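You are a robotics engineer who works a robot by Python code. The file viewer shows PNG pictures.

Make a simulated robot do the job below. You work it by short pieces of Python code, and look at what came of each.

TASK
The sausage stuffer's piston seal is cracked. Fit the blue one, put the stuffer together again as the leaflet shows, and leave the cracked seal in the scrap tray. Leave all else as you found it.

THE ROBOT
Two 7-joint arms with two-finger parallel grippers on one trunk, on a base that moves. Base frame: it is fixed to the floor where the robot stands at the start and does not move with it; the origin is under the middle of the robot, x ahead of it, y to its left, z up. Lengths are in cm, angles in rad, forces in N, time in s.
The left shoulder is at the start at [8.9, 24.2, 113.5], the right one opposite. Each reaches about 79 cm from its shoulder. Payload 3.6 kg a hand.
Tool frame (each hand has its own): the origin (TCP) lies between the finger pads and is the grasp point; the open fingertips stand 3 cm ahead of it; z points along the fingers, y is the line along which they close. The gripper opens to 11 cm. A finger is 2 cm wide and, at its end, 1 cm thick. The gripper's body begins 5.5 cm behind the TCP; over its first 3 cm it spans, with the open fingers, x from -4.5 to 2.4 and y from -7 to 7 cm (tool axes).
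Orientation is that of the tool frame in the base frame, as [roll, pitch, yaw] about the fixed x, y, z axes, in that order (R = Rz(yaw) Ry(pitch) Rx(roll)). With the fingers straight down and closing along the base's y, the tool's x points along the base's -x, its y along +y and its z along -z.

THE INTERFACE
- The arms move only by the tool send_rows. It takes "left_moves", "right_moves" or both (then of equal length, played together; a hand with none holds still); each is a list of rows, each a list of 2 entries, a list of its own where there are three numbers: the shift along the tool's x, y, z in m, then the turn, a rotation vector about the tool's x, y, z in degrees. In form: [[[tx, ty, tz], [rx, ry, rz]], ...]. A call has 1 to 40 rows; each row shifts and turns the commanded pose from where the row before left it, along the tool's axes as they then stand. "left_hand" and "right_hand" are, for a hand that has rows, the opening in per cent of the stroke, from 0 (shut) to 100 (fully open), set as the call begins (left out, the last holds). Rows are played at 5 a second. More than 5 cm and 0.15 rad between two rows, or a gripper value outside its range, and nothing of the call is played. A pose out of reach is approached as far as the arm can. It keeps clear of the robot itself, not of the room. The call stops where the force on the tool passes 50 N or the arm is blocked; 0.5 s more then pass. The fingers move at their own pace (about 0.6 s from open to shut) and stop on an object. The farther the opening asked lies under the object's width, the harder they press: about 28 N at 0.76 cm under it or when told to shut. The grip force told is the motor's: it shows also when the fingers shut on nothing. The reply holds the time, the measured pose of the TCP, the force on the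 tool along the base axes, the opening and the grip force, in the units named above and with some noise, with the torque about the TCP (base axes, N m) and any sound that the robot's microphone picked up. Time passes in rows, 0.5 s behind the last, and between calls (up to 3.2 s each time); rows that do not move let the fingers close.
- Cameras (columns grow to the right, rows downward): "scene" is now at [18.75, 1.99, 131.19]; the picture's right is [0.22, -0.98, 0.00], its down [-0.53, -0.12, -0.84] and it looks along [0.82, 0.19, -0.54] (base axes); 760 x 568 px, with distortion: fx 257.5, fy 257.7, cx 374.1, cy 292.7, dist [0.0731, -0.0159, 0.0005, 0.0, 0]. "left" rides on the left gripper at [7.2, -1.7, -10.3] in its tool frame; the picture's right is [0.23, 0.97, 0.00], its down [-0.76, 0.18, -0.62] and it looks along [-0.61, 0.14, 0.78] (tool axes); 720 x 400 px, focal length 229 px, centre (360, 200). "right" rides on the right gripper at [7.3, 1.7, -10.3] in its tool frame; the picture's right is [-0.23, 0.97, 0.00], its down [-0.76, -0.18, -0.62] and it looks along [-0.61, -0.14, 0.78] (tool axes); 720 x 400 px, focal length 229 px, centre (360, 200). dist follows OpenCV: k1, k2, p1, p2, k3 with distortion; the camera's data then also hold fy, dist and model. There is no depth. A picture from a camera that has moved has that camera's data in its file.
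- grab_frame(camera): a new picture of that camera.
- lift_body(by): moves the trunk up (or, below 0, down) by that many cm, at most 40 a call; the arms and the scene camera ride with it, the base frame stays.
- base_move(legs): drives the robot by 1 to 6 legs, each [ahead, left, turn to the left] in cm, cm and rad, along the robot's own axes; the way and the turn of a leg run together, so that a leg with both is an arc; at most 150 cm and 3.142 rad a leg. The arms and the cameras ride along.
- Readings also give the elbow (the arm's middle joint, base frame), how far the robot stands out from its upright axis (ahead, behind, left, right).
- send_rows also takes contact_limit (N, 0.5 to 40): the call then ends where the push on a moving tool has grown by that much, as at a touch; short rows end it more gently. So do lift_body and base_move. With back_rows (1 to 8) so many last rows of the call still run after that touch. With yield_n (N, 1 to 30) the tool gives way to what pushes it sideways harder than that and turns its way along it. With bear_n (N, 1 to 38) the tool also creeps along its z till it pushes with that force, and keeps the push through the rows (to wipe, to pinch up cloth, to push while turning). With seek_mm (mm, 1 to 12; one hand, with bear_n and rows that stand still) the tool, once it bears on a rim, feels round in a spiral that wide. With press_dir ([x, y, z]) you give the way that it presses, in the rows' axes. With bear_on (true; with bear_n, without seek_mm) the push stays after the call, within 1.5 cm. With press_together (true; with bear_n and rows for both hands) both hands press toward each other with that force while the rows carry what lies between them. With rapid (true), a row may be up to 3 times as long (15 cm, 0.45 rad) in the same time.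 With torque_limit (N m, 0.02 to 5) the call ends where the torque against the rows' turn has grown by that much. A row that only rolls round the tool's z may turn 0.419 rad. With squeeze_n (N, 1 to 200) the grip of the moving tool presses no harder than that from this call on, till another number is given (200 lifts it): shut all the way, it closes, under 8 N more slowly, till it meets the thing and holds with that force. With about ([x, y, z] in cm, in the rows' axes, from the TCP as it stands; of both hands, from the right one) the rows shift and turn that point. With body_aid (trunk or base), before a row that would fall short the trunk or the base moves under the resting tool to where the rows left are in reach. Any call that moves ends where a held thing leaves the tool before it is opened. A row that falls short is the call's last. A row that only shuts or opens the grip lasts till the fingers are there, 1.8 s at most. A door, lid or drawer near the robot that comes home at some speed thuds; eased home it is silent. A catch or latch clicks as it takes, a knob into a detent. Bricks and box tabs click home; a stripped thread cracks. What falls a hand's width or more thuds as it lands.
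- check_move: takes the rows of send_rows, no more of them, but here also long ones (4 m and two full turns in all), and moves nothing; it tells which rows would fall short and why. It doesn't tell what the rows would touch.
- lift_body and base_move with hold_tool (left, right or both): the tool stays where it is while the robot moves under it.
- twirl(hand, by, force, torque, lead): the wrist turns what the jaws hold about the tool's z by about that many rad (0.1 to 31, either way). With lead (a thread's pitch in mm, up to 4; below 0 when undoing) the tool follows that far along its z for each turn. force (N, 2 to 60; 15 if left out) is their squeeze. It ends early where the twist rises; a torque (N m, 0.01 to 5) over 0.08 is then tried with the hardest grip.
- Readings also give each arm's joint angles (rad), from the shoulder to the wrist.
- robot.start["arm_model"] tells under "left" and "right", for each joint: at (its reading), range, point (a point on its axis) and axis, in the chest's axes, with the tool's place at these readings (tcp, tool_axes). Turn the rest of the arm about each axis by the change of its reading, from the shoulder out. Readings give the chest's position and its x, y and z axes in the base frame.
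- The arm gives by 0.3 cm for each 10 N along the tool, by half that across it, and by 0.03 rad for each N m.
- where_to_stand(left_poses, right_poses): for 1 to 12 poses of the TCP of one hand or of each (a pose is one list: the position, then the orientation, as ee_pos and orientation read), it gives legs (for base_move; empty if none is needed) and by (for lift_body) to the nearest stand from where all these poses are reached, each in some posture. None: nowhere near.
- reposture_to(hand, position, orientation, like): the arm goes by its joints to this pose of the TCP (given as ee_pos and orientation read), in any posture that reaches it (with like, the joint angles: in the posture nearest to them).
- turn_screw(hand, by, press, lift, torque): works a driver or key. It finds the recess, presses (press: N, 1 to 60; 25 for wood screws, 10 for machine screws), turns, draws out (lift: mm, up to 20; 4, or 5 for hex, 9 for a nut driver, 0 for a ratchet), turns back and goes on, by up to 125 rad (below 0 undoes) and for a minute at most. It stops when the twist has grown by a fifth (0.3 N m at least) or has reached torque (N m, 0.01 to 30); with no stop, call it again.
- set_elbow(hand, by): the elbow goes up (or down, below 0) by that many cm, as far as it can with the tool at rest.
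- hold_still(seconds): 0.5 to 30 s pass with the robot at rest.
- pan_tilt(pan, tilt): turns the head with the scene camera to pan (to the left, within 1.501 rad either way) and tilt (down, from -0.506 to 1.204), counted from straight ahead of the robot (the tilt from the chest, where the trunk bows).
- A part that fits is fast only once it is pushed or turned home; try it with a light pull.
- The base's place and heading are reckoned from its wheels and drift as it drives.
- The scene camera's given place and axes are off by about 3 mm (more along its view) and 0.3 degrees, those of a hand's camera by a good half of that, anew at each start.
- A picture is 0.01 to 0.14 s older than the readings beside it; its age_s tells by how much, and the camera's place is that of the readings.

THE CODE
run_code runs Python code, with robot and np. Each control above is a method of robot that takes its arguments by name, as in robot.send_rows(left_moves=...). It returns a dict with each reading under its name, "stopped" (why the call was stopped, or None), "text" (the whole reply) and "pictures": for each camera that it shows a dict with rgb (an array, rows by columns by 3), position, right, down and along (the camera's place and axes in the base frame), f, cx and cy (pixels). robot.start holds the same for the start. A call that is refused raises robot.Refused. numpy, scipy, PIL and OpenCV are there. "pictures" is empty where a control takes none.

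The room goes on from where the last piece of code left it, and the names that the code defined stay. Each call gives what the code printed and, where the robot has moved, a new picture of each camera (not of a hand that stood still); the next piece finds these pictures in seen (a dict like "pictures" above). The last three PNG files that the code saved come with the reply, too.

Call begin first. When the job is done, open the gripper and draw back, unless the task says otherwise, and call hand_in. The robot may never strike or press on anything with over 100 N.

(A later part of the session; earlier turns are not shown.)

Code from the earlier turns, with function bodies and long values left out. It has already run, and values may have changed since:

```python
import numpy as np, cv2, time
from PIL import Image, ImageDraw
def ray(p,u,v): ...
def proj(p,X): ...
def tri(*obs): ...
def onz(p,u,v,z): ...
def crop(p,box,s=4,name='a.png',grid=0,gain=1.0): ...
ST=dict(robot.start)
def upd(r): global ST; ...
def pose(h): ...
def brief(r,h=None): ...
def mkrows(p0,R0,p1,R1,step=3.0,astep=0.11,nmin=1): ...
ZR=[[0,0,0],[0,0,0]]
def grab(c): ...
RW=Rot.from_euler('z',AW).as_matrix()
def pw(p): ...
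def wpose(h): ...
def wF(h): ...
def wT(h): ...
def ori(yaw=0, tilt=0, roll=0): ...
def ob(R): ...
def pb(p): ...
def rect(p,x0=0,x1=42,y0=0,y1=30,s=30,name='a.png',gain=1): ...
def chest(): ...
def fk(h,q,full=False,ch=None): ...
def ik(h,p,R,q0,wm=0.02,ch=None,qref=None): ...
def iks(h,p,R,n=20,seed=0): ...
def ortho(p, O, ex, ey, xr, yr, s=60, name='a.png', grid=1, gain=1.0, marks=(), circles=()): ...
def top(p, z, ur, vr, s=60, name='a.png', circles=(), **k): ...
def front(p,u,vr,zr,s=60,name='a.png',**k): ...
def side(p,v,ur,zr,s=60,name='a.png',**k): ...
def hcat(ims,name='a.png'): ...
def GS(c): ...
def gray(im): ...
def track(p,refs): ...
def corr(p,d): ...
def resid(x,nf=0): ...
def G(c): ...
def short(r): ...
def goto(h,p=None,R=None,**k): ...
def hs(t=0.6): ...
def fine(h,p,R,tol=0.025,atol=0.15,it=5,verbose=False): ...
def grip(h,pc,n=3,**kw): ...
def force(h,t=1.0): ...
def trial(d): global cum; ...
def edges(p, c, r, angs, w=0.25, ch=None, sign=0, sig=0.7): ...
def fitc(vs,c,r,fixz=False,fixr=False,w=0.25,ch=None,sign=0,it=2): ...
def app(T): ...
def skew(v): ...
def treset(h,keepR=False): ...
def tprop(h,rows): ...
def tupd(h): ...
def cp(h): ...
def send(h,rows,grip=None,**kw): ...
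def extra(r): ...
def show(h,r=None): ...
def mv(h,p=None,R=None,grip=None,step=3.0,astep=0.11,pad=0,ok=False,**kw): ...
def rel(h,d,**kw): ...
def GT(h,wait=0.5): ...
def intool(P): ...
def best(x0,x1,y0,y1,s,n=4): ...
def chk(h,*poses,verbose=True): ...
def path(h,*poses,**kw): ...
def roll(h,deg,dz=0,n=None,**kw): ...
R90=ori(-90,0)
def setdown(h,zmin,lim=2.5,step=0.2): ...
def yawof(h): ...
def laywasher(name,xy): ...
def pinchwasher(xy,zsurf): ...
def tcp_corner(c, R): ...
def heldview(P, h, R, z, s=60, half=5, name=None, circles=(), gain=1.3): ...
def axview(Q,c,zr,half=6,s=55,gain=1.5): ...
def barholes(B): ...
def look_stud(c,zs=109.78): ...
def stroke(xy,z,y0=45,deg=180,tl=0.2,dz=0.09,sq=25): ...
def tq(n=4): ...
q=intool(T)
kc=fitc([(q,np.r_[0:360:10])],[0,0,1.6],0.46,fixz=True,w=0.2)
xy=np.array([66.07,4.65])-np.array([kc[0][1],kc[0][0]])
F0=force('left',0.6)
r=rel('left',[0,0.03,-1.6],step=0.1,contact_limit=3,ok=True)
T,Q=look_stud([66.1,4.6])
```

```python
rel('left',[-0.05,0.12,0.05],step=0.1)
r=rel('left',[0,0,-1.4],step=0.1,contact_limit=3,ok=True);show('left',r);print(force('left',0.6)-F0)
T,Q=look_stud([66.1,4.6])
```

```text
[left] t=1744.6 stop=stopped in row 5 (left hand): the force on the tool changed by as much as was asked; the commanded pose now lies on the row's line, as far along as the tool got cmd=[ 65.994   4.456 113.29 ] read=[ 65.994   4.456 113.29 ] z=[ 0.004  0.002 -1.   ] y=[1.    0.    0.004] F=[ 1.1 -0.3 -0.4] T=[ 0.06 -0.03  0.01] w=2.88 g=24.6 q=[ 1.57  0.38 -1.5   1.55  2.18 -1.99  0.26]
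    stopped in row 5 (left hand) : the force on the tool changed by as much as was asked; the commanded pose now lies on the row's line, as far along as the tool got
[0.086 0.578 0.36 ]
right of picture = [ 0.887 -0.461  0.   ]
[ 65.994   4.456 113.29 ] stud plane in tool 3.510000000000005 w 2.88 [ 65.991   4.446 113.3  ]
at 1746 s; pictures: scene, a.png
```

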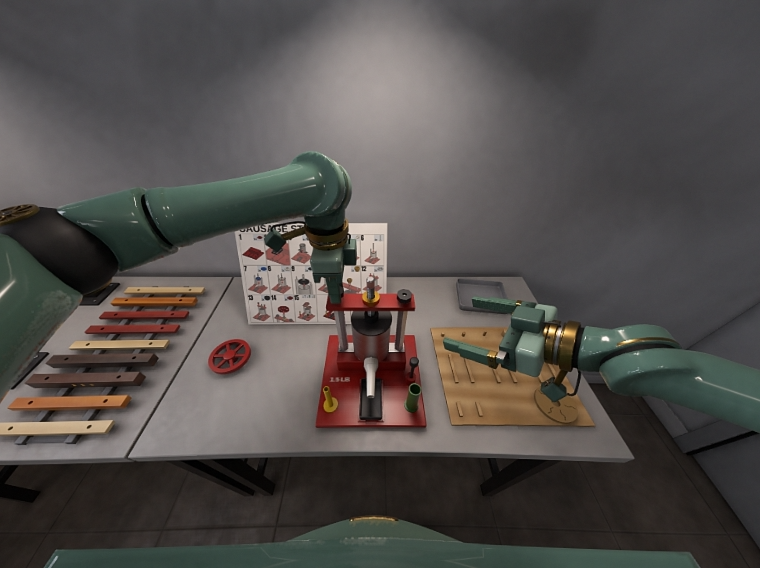

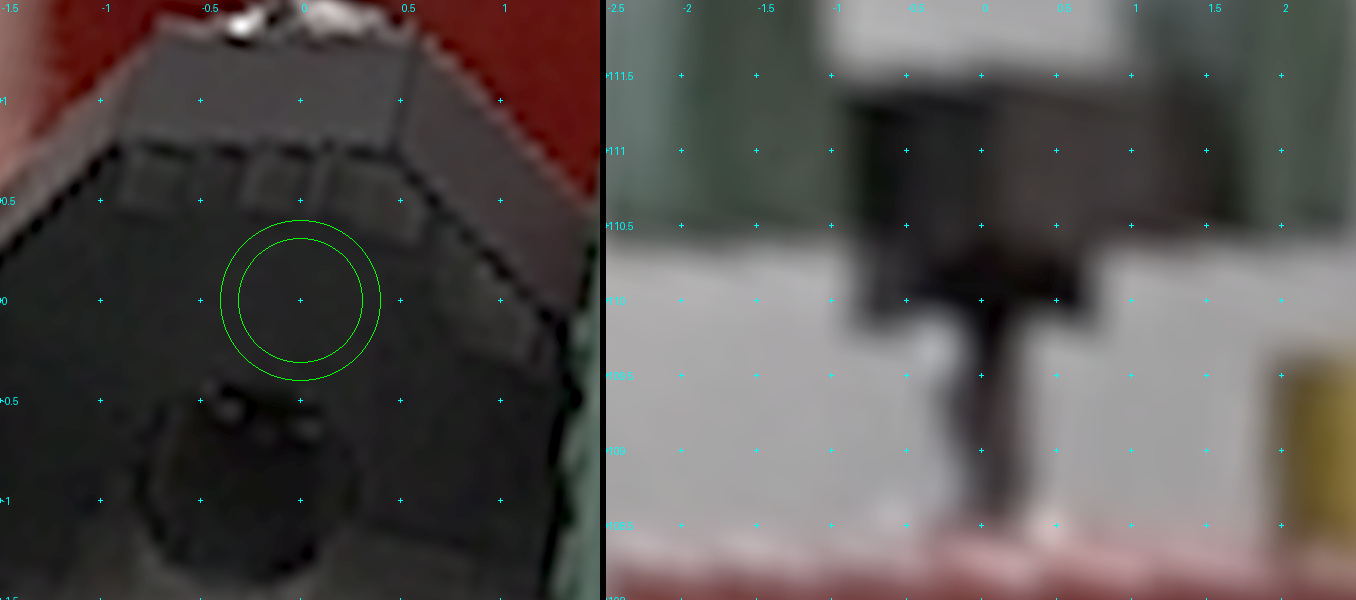

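```python
r=send('left',[ZR]*3,bear_n=5,seek_mm=2);show('left',r);print(r['text'][:600])
print(force('left',0.6)-F0)
T,Q=look_stud([66.1,4.6])
```

```text
[left] t=1748.4 stop=stopped in row 3 (left hand): it sank and bears again, or is held from two sides; the commanded pose is now the measured one cmd=[ 66.063   4.634 112.63 ] read=[ 66.063   4.634 112.63 ] z=[ 0.001  0.002 -1.   ] y=[ 1.    -0.002  0.001] F=[-0.3 -0.1  0.5] T=[0.05 0.02 0.01] w=2.88 g=24.5 q=[ 1.56  0.38 -1.5   1.54  2.16 -1.98  0.24]
    left_mean force : [0.87, 1.49, 2.57]
    right_mean force : [-0.02, -0.26, -0.07]
    the left tool went since the first touch : [0.08, 0.1, -0.71]
    stopped in row 3 (left hand) : it sank and bears again, or is held from two sides; the commanded pose is now the measured one
t: 1748.4
left_ee_pos: [62.5, 21.9, 112.63]
left_orientation: [3.141, -0.002, 1.836]
left_contact_force: [-0.3, -0.2, 0.5]
left_mean force: [0.87, 1.49, 2.57]
left_wrist_torque: [0.04, 0.03, 0.01]
left_gripper_width: 2.88
left_finger_force: 24.5
left_joint angles: [1.559, 0.377, -1.497, 1.543, 2.159, -1.981, 0.244]
left_elbow: [42.52, 42.71, 130.44]
right_ee_pos: [60.57, -5.13, 112.02]
right_orientation: [3.139, 1.186, -1.962]
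right_contact_force: [0.1, -0.6, 0.5]
right_mean force: [-0.02, -0.26, -0.07]
right_wrist_torque: [-0.02, -0.01, 0.02]
right_gripper_width: 10.95
right_finger_force: 0.1
[-1.097  0.881  1.93 ]
right of picture = [ 0.887 -0.461  0.   ]
[ 66.063   4.634 112.63 ] stud plane in tool 2.8499999999999943 w 2.88 [ 66.063   4.634 112.63 ]
at 1749 s; pictures: scene, left, a.png
```

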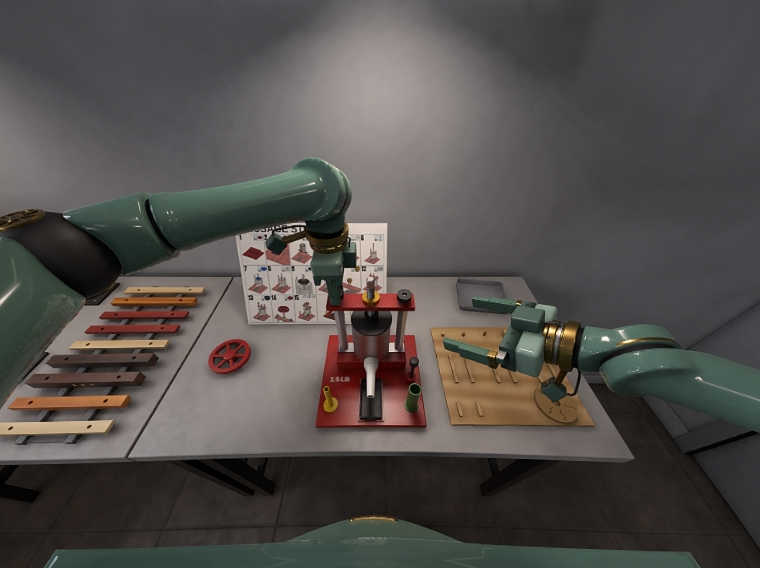

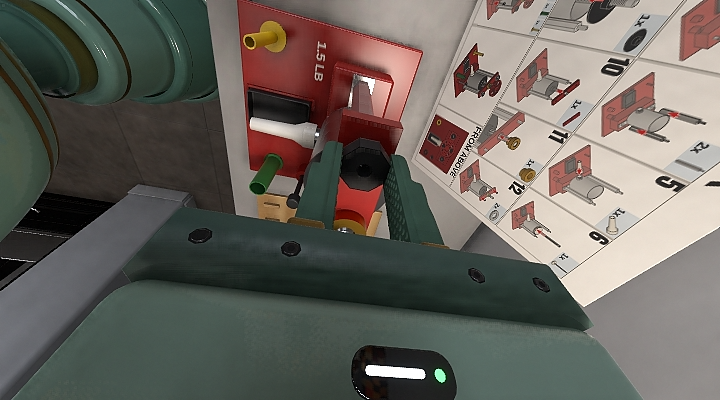

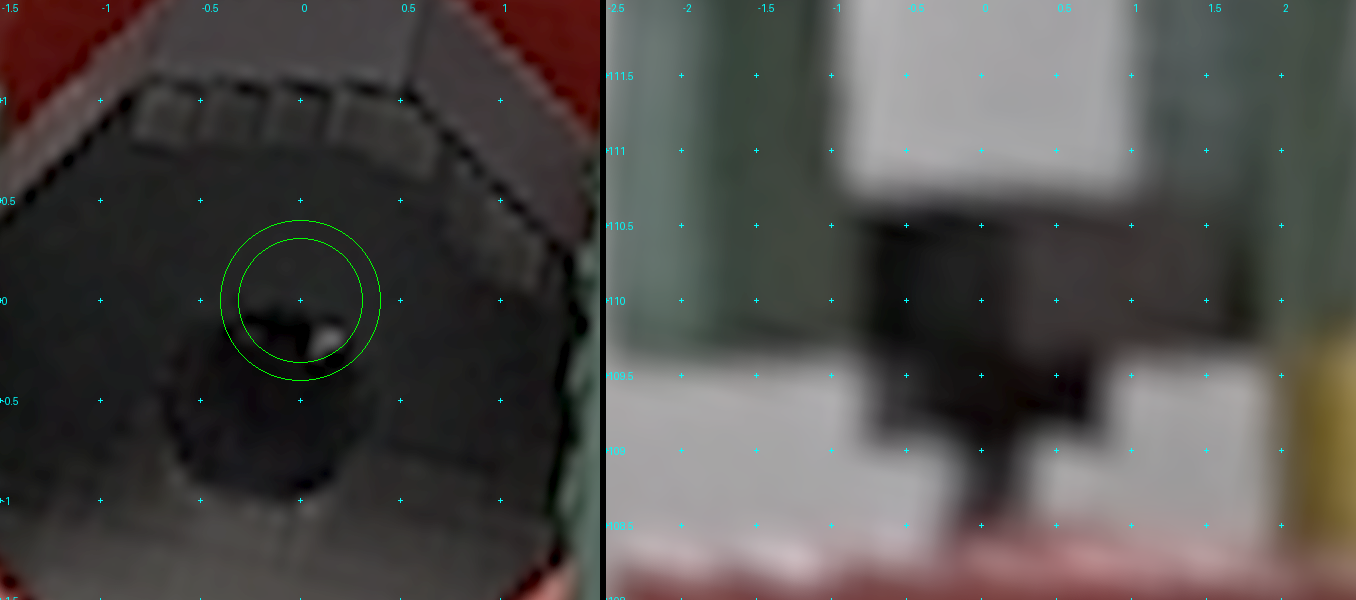

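```python
grip('left',42,4)
mv('left',[66.05,4.66,112.3],R90,step=0.15)
T=GT('left');q=intool(T)
top(q,1.6,(-2.2,2.2),(-2.2,2.2),s=150,name='b.png',circles=[(0,0,0.46),(0,0,1.5)],grid=0.5,gain=2.5)
CK=[66.05,4.64]
for z in (112.25,112.15,112.05,112.0):
    treset('left')
    r=stroke(CK,z,dz=0.08);show('left',r)
    if r['stopped']: break
Q=GT('right');axview(Q,[66.1,4.6],(108,112),half=2.5,s=150).save('a.png')
```

```text
z 112.25 w 2.86 F0 [ 1.9 -0.2  1.8] -> yaw -135.1 pos [ 66.035   4.642 112.24 ] F [ 1.4 -2.3 -0.3] T None None
[left] t=1764.1 stop=None cmd=[ 66.032   4.648 112.222] read=[ 66.035   4.642 112.24 ] z=[ 0. -0. -1.] y=[ 0.702 -0.712  0.001] F=[ 1.4 -3.  -0.6] T=[-0.03 -0.03  0.02] w=2.86 g=24.2 q=[ 1.47  0.37 -1.37  1.55  2.14 -2.11 -0.48]
z 112.15 w 2.9 F0 [ 1.3  0.4 -0.4] -> yaw -135.0 pos [ 65.993   4.643 112.24 ] F [-2.   0.7  0.2] T None None
[left] t=1777.3 stop=None cmd=[ 66.042   4.658 112.107] read=[ 65.993   4.643 112.24 ] z=[-0.    -0.001 -1.   ] y=[ 0.707 -0.707  0.   ] F=[-1.8  0.9 -0.9] T=[ 0.    0.01 -0.04] w=2.9 g=23.5 q=[ 1.46  0.37 -1.36  1.55  2.15 -2.13 -0.47]
z 112.05 w 2.89 F0 [-1.4  0.1 -0.1] -> yaw -135.1 pos [ 66.163   4.617 111.87 ] F [-2.8  0.2 -0. ] T None None
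[left] t=1790.7 stop=None cmd=[ 66.085   4.671 111.931] read=[ 66.163   4.617 111.87 ] z=[-0.004 -0.003 -1.   ] y=[ 0.703 -0.711 -0.001] F=[-2.9  0.4 -0.7] T=[-0.05 -0.03  0.02] w=2.89 g=23.7 q=[ 1.47  0.37 -1.37  1.55  2.14 -2.12 -0.48]
z 112.0 w 2.9 F0 [-1.1  0.1  1.2] -> yaw -135.0 pos [ 66.203   4.575 111.98 ] F [ 1.4 -0.4  0.2] T None None
[left] t=1803.7 stop=None cmd=[ 66.074   4.61  111.925] read=[ 66.203   4.575 111.98 ] z=[-0.003 -0.002 -1.   ] y=[ 0.706 -0.708 -0.001] F=[ 2.  -0.7 -0.4] T=[ 0.02  0.   -0.02] w=2.9 g=24.4 q=[ 1.47  0.37 -1.38  1.55  2.14 -2.1  -0.48]
right of picture = [ 0.887 -0.461  0.   ]
at 1804 s; pictures: scene, left, b.png, a.png
```

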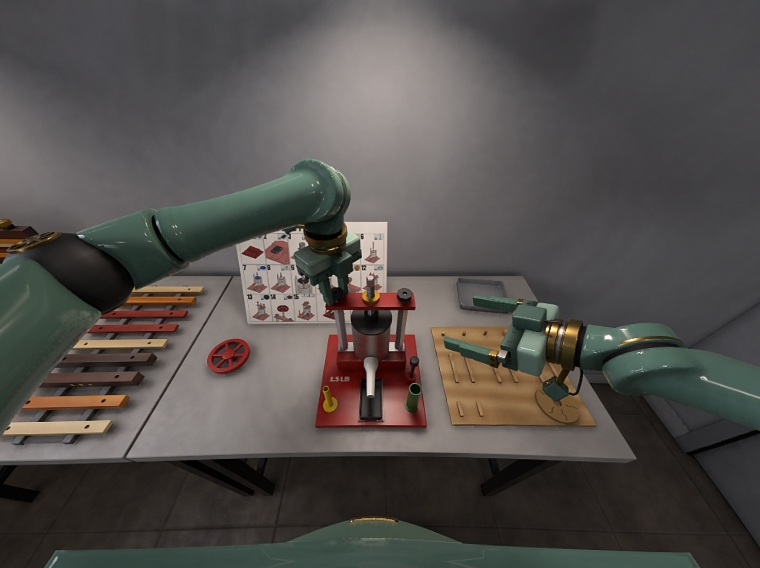

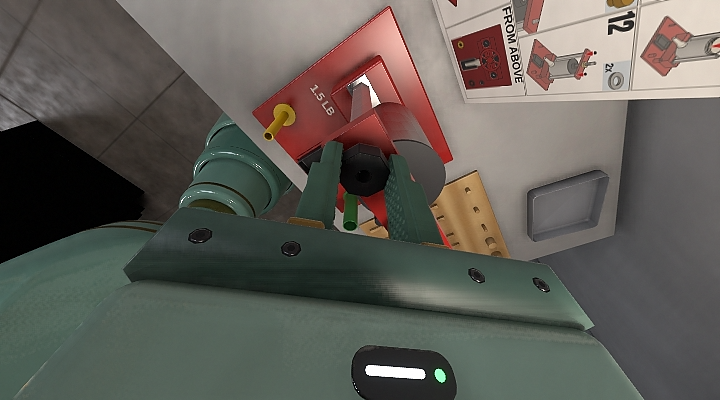

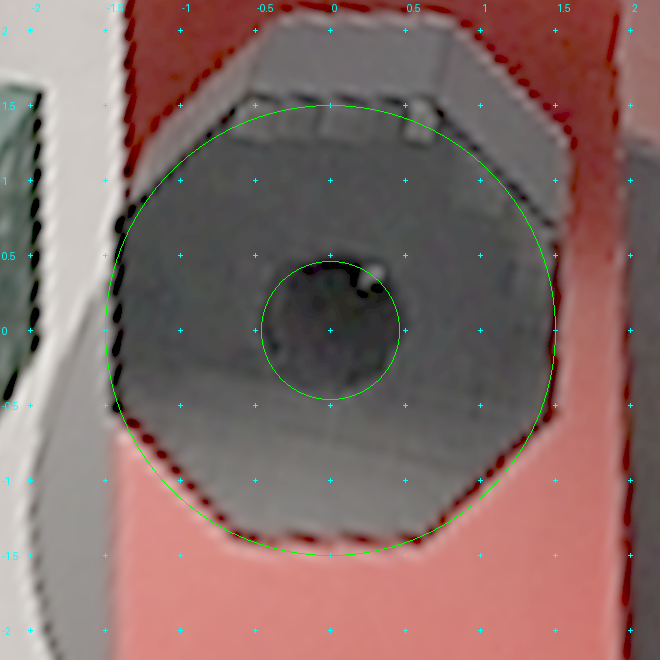

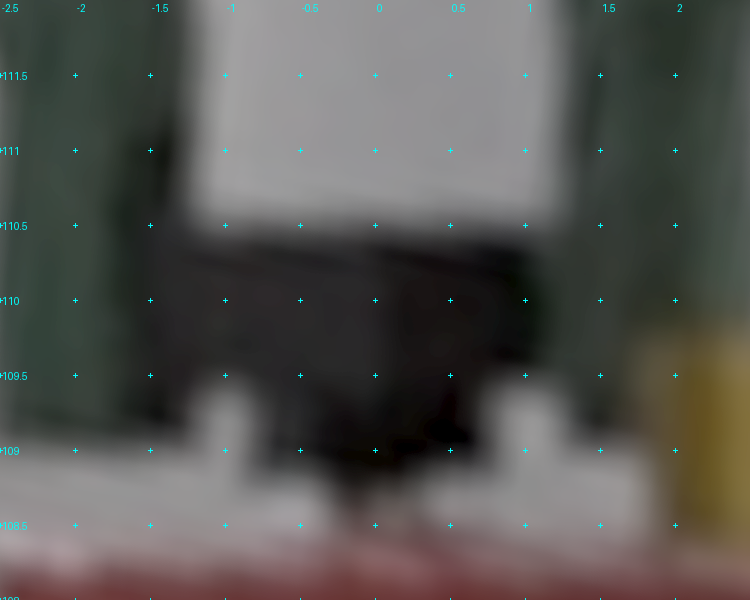

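```python
for z in (111.95,111.9,111.9,111.85,111.85,111.85):
    treset('left')
    r=stroke(CK,z,dz=0.07,tl=0.25,sq=40);show('left',r)
    if r['stopped']: break
Q=GT('right');axview(Q,[66.1,4.6],(108,112),half=2.5,s=150).save('a.png')
```

```text
z 111.95 w 2.9 F0 [-1.2 -2.7  0.6] -> yaw -134.9 pos [ 66.077   4.682 111.96 ] F [ 3.4  2.6 -0.3] T None None
[left] t=1817.1 stop=None cmd=[ 66.047   4.635 111.842] read=[ 66.077   4.682 111.96 ] z=[-0.    -0.003 -1.   ] y=[ 0.705 -0.709  0.002] F=[4.2 2.  0.4] T=[0.   0.   0.04] w=2.9 g=28.1 q=[ 1.47  0.37 -1.38  1.55  2.14 -2.1  -0.48]
z 111.9 w 2.87 F0 [-1.4 -2.3 -0.1] -> yaw -135.0 pos [ 66.087   4.721 111.73 ] F [ 3.8  1.7 -0.3] T None None
[left] t=1830.4 stop=None cmd=[ 66.04    4.611 111.808] read=[ 66.087   4.721 111.73 ] z=[ 0.    -0.002 -1.   ] y=[ 0.705 -0.71   0.002] F=[2.8 2.3 0.9] T=[-0.04 -0.01  0.07] w=2.87 g=28.4 q=[ 1.47  0.37 -1.38  1.55  2.14 -2.1  -0.48]
z 111.9 w 2.87 F0 [1.3 0.3 1.8] -> yaw -135.1 pos [ 66.024   4.717 111.89 ] F [ 0.5  0.5 -0.1] T None None
[left] t=1843.5 stop=None cmd=[ 66.042   4.652 111.858] read=[ 66.024   4.717 111.89 ] z=[ 0.003  0.    -1.   ] y=[ 0.706 -0.708  0.002] F=[ 0.6  1.3 -0.2] T=[-0.01 -0.29 -0.04] w=2.87 g=27.9 q=[ 1.5   0.38 -1.4   1.56  2.16 -2.09 -0.48]
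z 111.85 w 2.88 F0 [1.3 1.5 1.7] -> yaw -134.9 pos [ 66.042   4.744 111.9  ] F [-2.2  1.5  0.9] T None None
[left] t=1857.9 stop=None cmd=[ 66.049   4.639 111.823] read=[ 66.042   4.744 111.9  ] z=[ 0.002 -0.    -1.   ] y=[ 0.708 -0.706  0.002] F=[-2.   1.3  1.5] T=[-0.03 -0.02  0.09] w=2.88 g=28.4 q=[ 1.49  0.38 -1.4   1.55  2.14 -2.09 -0.48]
z 111.85 w 2.87 F0 [-1.4  2.9  1.1] -> yaw 22.6 pos [ 66.008   4.66  111.82 ] F [-2.3  0.9  0.9] T None stopped in row 4 (left hand): the torque grew by the amount asked; the commanded pose is now the measured one
[left] t=1867.2 stop=None cmd=[ 66.008   4.66  111.82 ] read=[ 66.008   4.66  111.82 ] z=[ 0.003 -0.    -1.   ] y=[-0.387  0.922 -0.002] F=[-1.6  0.1  1.1] T=[-0.01 -0.01 -0.03] w=2.87 g=28.0 q=[ 1.86  0.35 -1.9   1.56  2.26 -1.59  2.02]
    stopped in row 4 (left hand) : the torque grew by the amount asked; the commanded pose is now the measured one
right of picture = [ 0.887 -0.461  0.   ]
at 1868 s; pictures: scene, left, a.png
```

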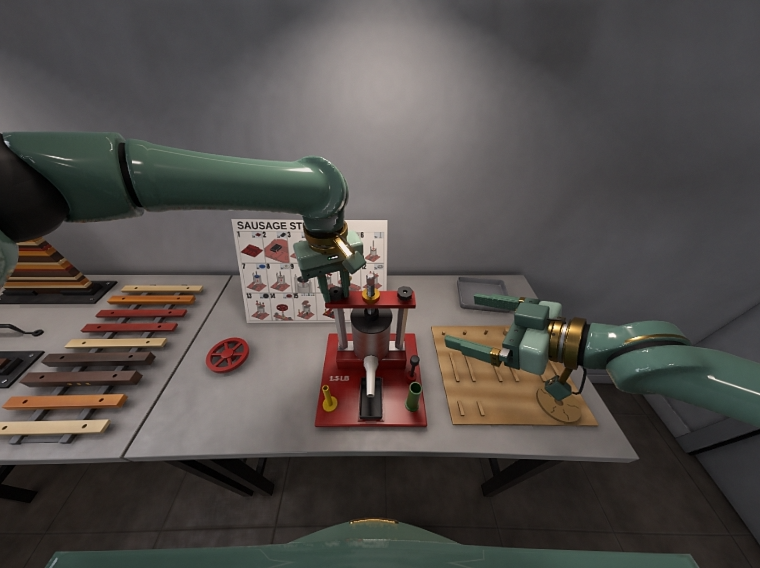

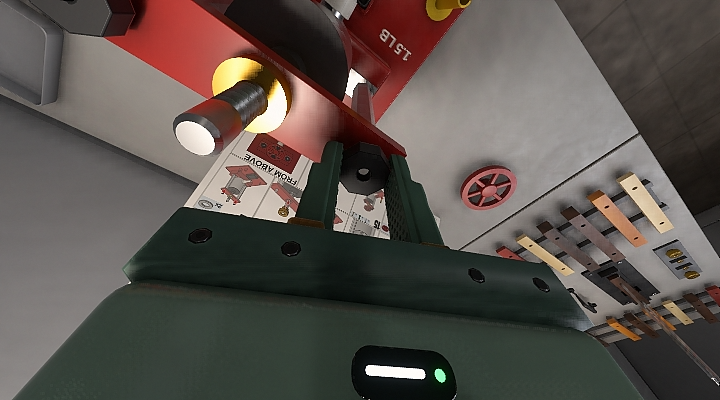

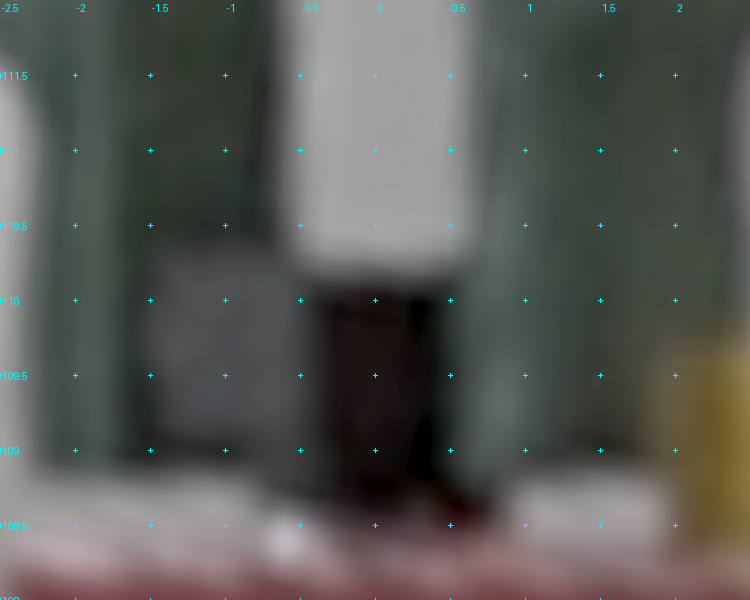

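```python
for i in range(14):
    r=roll('left',6,n=3,torque_limit=0.45)
    t0=np.round(RW.T@np.array(r['left_wrist_torque']),2);t=tq(1);print(round(yawof('left'),1),t,t0,r['left_gripper_width'],r['stopped']);extra(r)
    if r['stopped'] or abs(t0[2])>0.52 or r['left_gripper_width']>2.97: break
Q=GT('right');axview(Q,[66.1,4.6],(108,112),half=2.5,s=150).save('a.png')
```

```text
16.6 [0.011 0.039 0.08 ] [-0.03  0.02  0.19] 2.87 None
10.8 [ 0.029 -0.008  0.1  ] [-0.02 -0.01  0.16] 2.87 None
4.8 [-0.025 -0.014  0.1  ] [-0.01 -0.02  0.21] 2.87 None
-1.0 [-0.015 -0.017  0.13 ] [-0.01 -0.02  0.26] 2.87 None
-6.8 [0.025 0.014 0.2  ] [ 0.05 -0.02  0.36] 2.87 None
-12.8 [-0.003 -0.01   0.12 ] [-0.05  0.    0.24] 2.87 None
-18.7 [-0.054 -0.006  0.13 ] [0.01 0.01 0.29] 2.87 None
-24.7 [-0.01   0.003  0.17 ] [0.02 0.03 0.39] 2.87 None
-30.7 [0.013 0.048 0.15 ] [0.04 0.06 0.33] 2.87 None
-36.7 [0.007 0.216 0.17 ] [-0.05  0.15  0.38] 2.87 None
-42.7 [0.015 0.017 0.15 ] [-0.02 -0.01  0.38] 2.87 None
-48.7 [ 0.01  -0.003  0.19 ] [-0.04  0.01  0.5 ] 2.87 None
-54.6 [-0.012 -0.007  0.19 ] [0.01 0.06 0.46] 2.87 None
-60.6 [ 0.017 -0.015  0.2  ] [-0.03  0.01  0.49] 2.87 None
right of picture = [ 0.887 -0.461  0.   ]
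at 1891 s; pictures: scene, left, a.png
```

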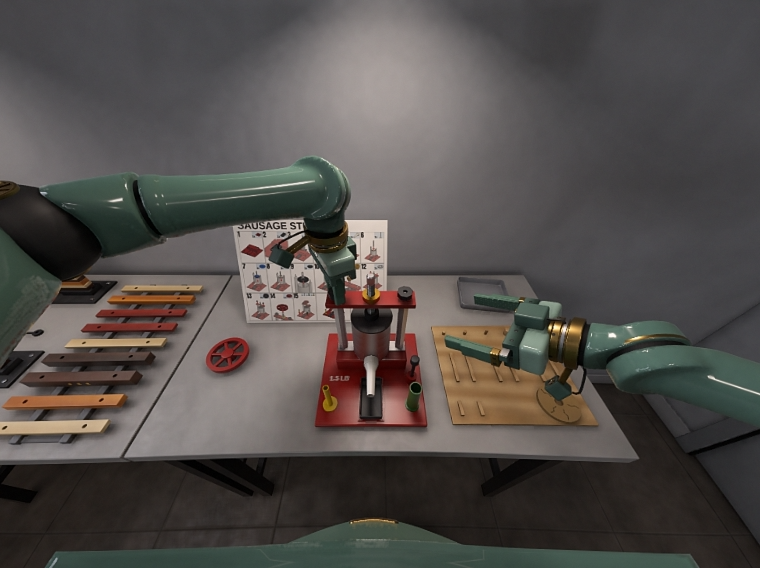

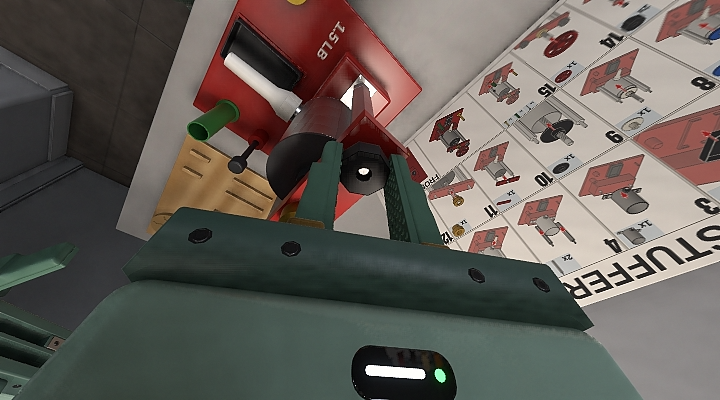

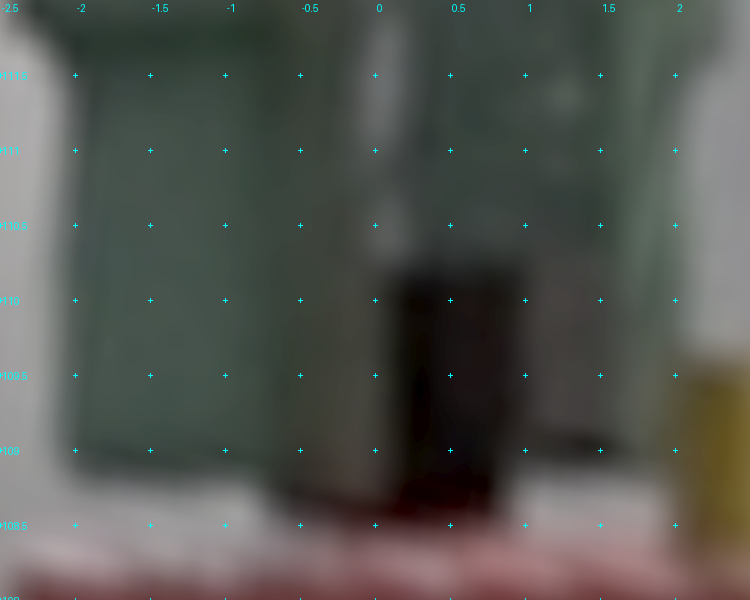

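```python
grip('left',45,4)
rel('left',[0,0,5],step=1.0)
treset('left')
path('left',([66.05,4.64,120],R90),([66.08,-2.4,120],R90),grip=100)
T=GT('left')
rt=fitc([(T,np.r_[0:360:10])],[66.1,-2.38,114.55],0.62,fixz=True,w=0.2);print(rt,cp('left')[0],wpose('left')[0])
top(T,114.55,(64,68),(-4.4,-0.4),s=150,name='a.png',circles=[(*rt[0][:2],rt[1])],grid=0.5)
Image.fromarray(T['rgb']).resize((1440,800),Image.LANCZOS).save('t.png')
path('left',([66.08,10,120],R90),([67,35.95,115],R90),([67,35.95,92],R90))
T=GT('left')
wc=fitc([(T,np.r_[0:360:4])],[67,35.95,86.1],5.0,fixr=True,ch=(1,-.5,-.5),sign=-1,w=0.4,it=3);print(wc,cp('left')[0],wpose('left')[0])
top(T,86.1,(61,73),(30,42),s=60,name='b.png',circles=[(*wc[0][:2],5),(*wc[0][:2],0.8)],grid=1)
```

```text
(array([ 66.117,  -2.559, 114.55 ]), 0.642, 0.017, 28) [ 66.026  -2.393 119.976] [ 65.935  -2.391 119.92 ]
(array([66.833, 35.87 , 86.146]), 5.0, 0.01, 90) [67.008 35.965 92.057] [67.035 35.968 92.16 ]
at 1903 s; pictures: scene, left, a.png, t.png, b.png
```

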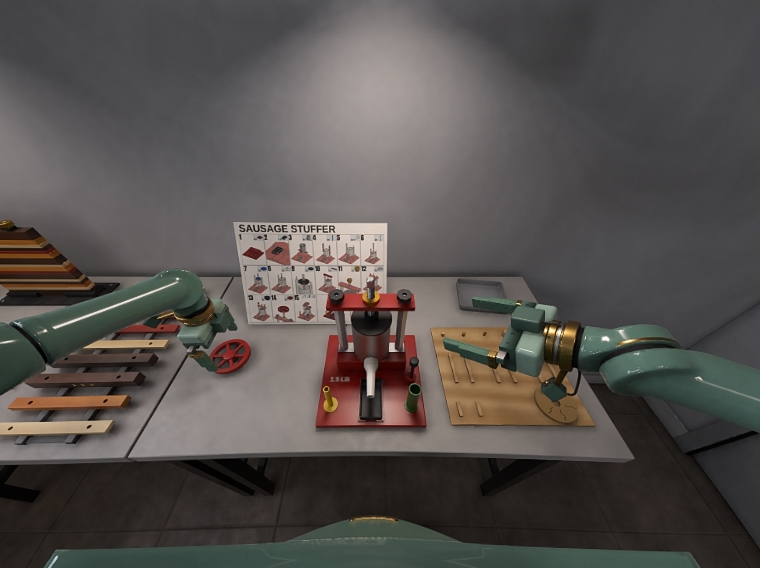

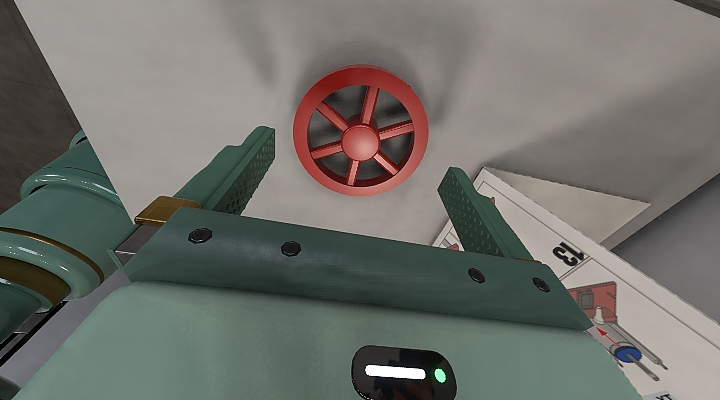

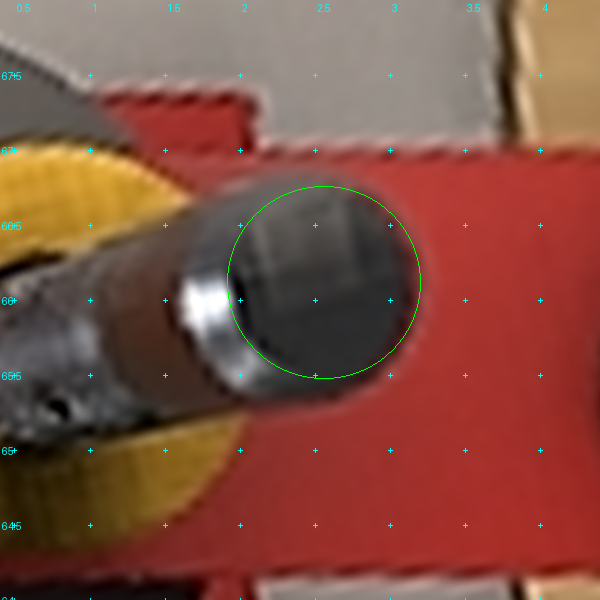

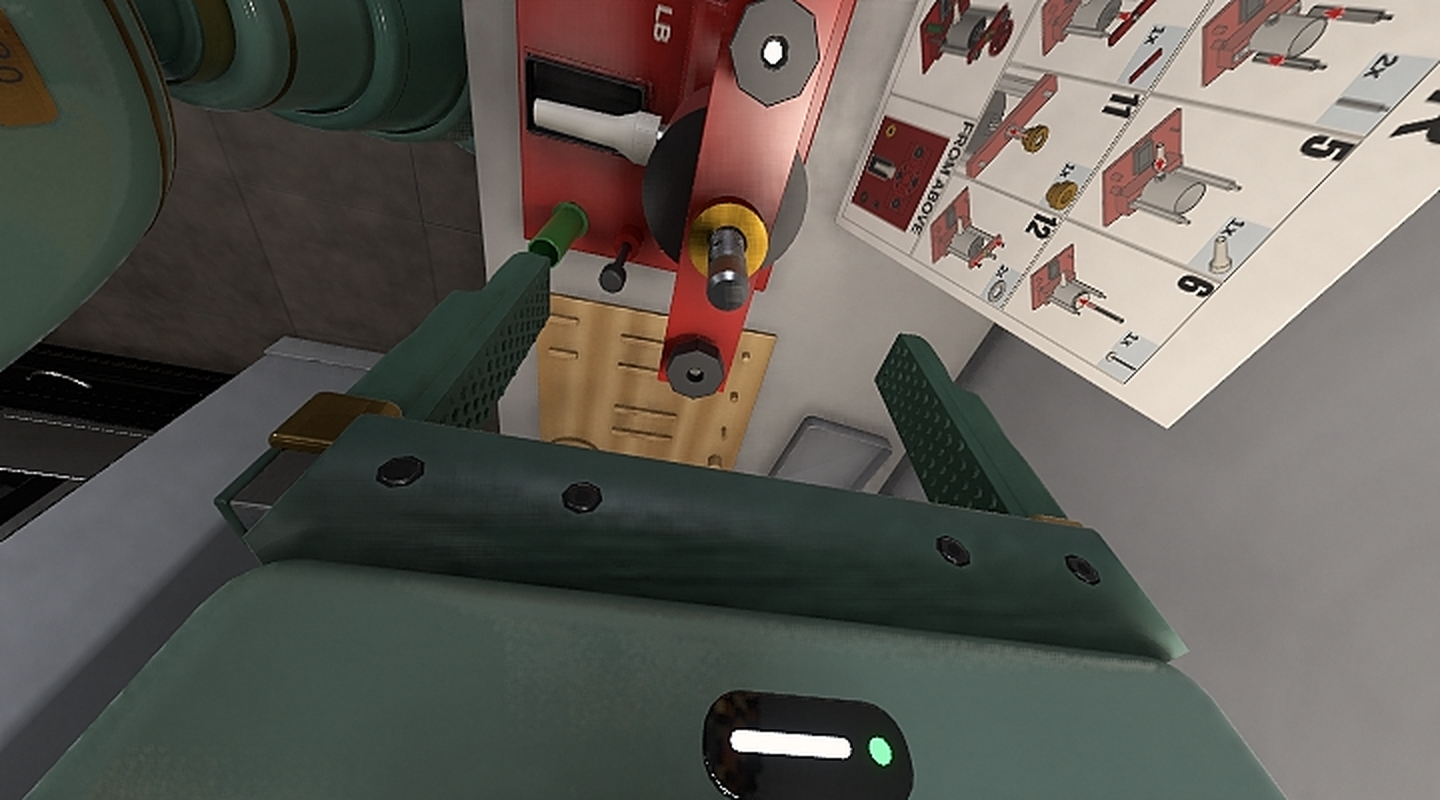

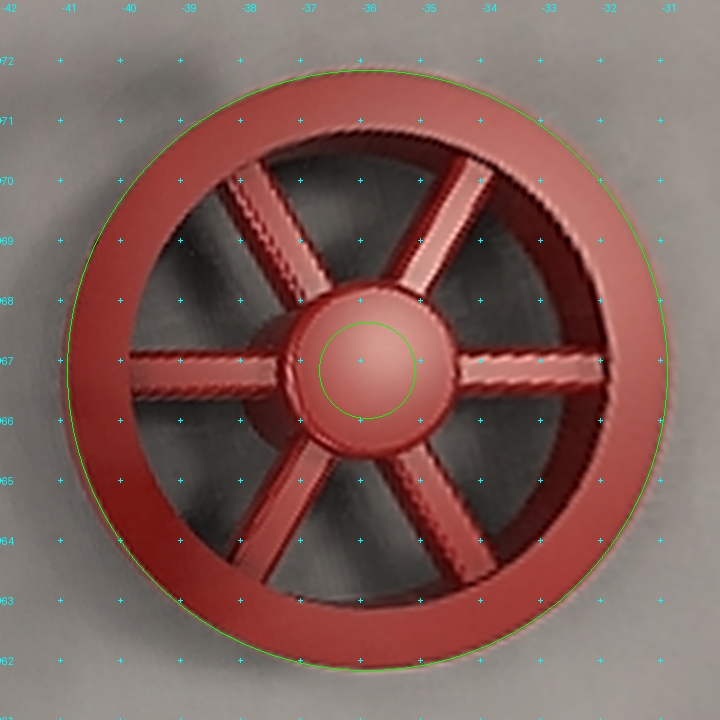

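```python
rel('left',[-0.16,-0.09,0],step=0.2)
r=rel('left',[0,0,-4.95],step=0.5,contact_limit=3,ok=True);show('left',r)
assert not r['stopped']
grip('left',80,8,squeeze_n=30);show('left',hs(0.5))
rel('left',[0,0,4],step=0.6)
T=GT('left');q=intool(T)
wk=fitc([(q,np.r_[0:360:4])],[0,0,1.0],5.0,fixr=True,ch=(1,-.5,-.5),sign=-1,w=0.4,it=3);print(wk,force('left',0.6),ST['left_gripper_width'])
top(q,wk[0][2],(-6,6),(-6,6),s=60,name='b.png',circles=[(*wk[0][:2],5),(*wk[0][:2],1.4)],grid=1)
```

```text
[left] t=1906.4 stop=None cmd=[66.927 35.852 87.11 ] read=[67.069 35.865 87.11 ] z=[-0.002 -0.002 -1.   ] y=[ 1.     0.    -0.002] F=[-0.   0.2  0.1] T=[-0.01 -0.03  0.03] w=10.96 g=0.0 q=[ 0.99  0.8  -1.35  1.12  1.67 -1.37 -0.86]
[left] t=1908.9 stop=None cmd=[66.927 35.852 87.11 ] read=[67.072 35.875 87.12 ] z=[-0.002 -0.002 -1.   ] y=[ 1.     0.    -0.002] F=[ 0.2  0.3 -0.5] T=[-0.03 -0.02  0.  ] w=9.96 g=28.0 q=[ 0.99  0.8  -1.35  1.11  1.67 -1.37 -0.86]
    left_mean force : [0.04, -0.02, -0.21]
    right_mean force : [-0.01, -0.31, -0.16]
(array([-0.056, -0.011,  0.971]), 5.0, 0.014, 83) [ 0.124  0.111 -1.39 ] 9.96
at 1912 s; pictures: scene, left, b.png
```

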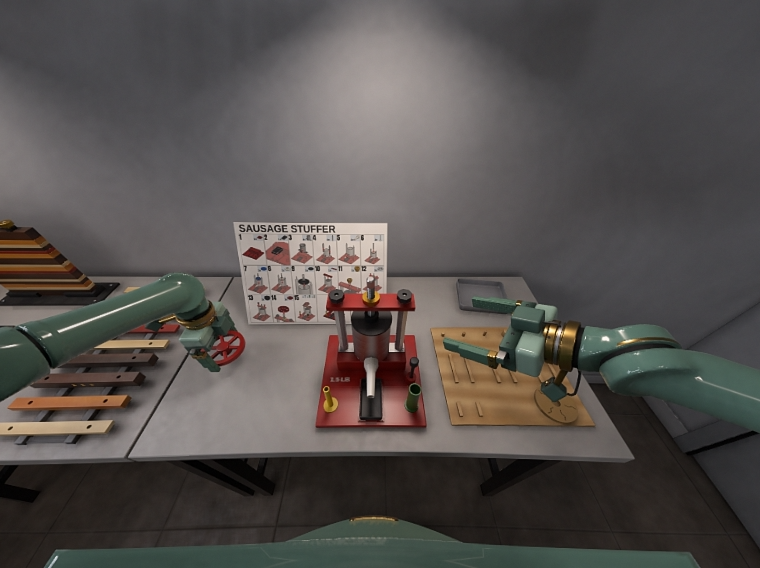

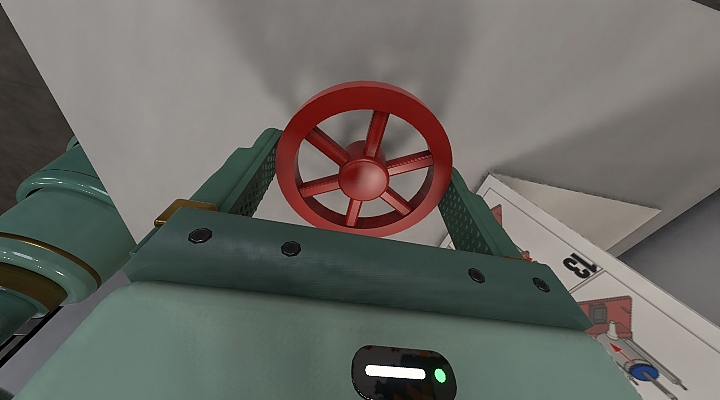

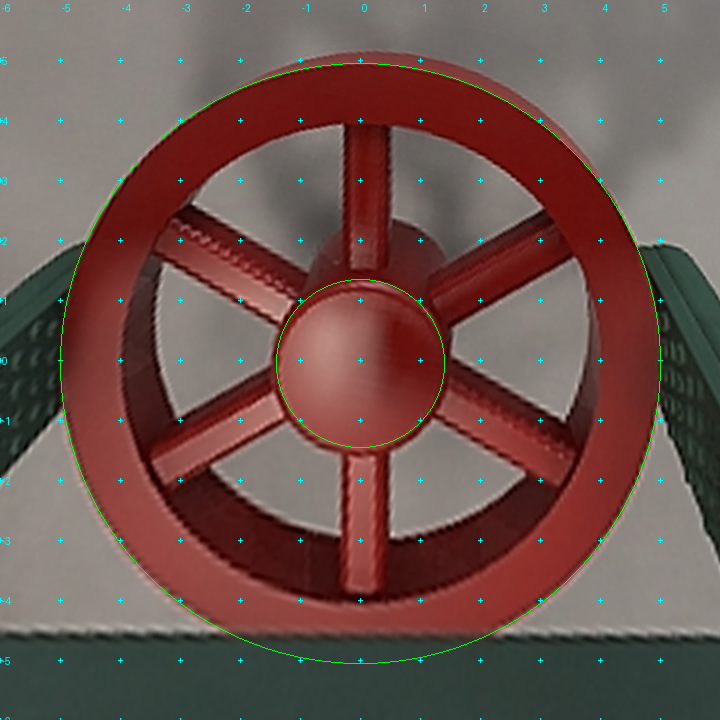

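```python
path('left',([66.9,35.9,122],R90),([66.06,-2.42,122],R90),([66.06,-2.42,118.5],R90),step=2.0)
T=GT('left');Q=GT('right',0);print(cp('left')[0],wpose('left')[0],ST['left_gripper_width'])
axview(Q,[66.08,-2.45],(112,119),half=6,s=100,gain=1.8).save('a.png')
q=intool(T);top(q,cp('left')[0][2]-109.55,(-4,4),(-4,4),s=90,name='b.png',circles=[(0,0,1.75),(0,0,0.8)],grid=0.5,gain=1.3)
```

```text
[ 66.041  -2.477 118.467] [ 66.006  -2.587 118.43 ] 9.96
right of picture = [ 0.837 -0.547  0.   ]
at 1921 s; pictures: scene, left, a.png, b.png
```

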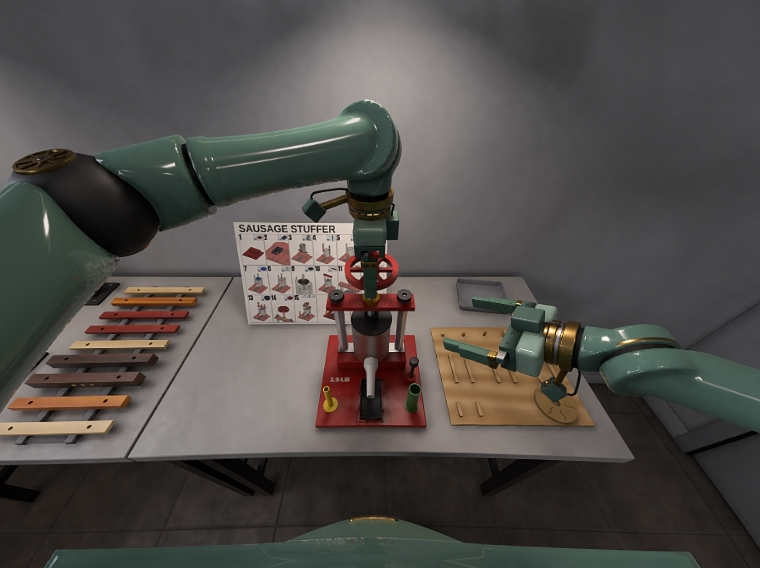

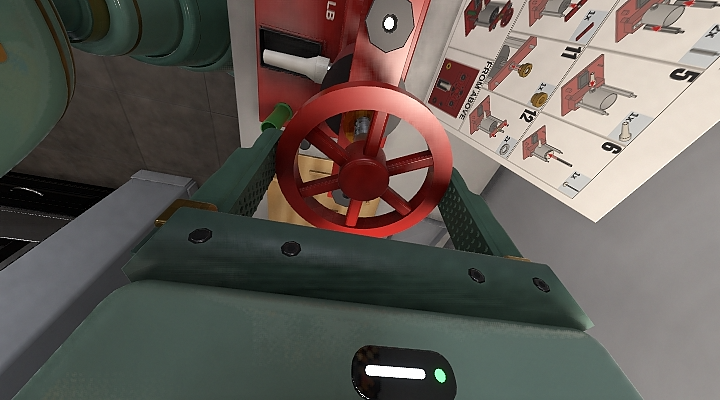

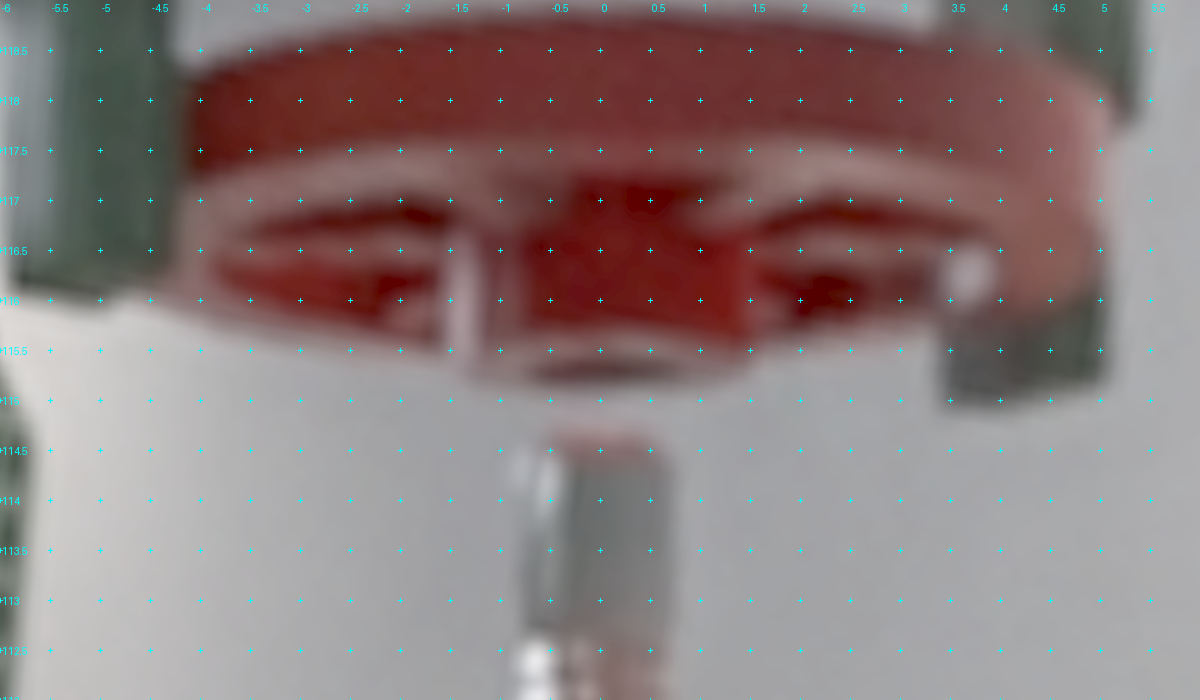

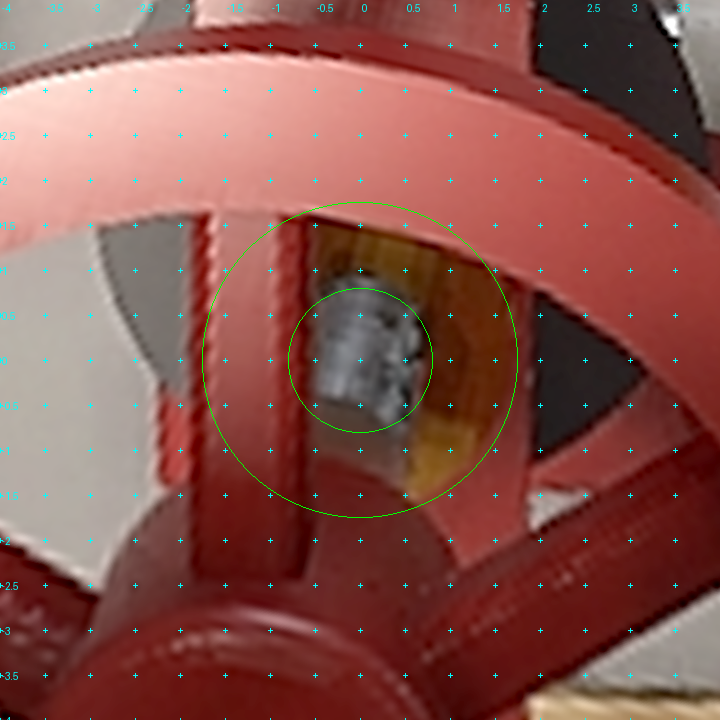

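```python
rel('left',[0,0.1,0],step=0.1)
F0=force('left',0.6)
r=rel('left',[0,0,-2.4],step=0.12,contact_limit=4,ok=True);show('left',r);print(force('left',0.6)-F0)
Q=GT('right',0);print(cp('left')[0],wpose('left')[0],ST['left_gripper_width'])
axview(Q,[66.08,-2.45],(111,118),half=6,s=100,gain=1.8).save('a.png')
```

```text
heard : snap
[left] t=1927.0 stop=None cmd=[ 66.087  -2.344 116.099] read=[ 66.108  -2.252 116.19 ] z=[-0.004 -0.002 -1.   ] y=[ 1.    -0.001 -0.004] F=[-1.4 -1.4  1.5] T=[-0.09  0.15  0.  ] w=9.96 g=27.5 q=[ 1.68  0.18 -1.55  1.38  2.27 -1.96  0.27]
    heard : snap
[-1.636 -1.242  2.78 ]
[ 66.087  -2.344 116.099] [ 66.105  -2.303 116.18 ] 9.96
right of picture = [ 0.837 -0.547  0.   ]
at 1928 s; pictures: scene, left, a.png
```

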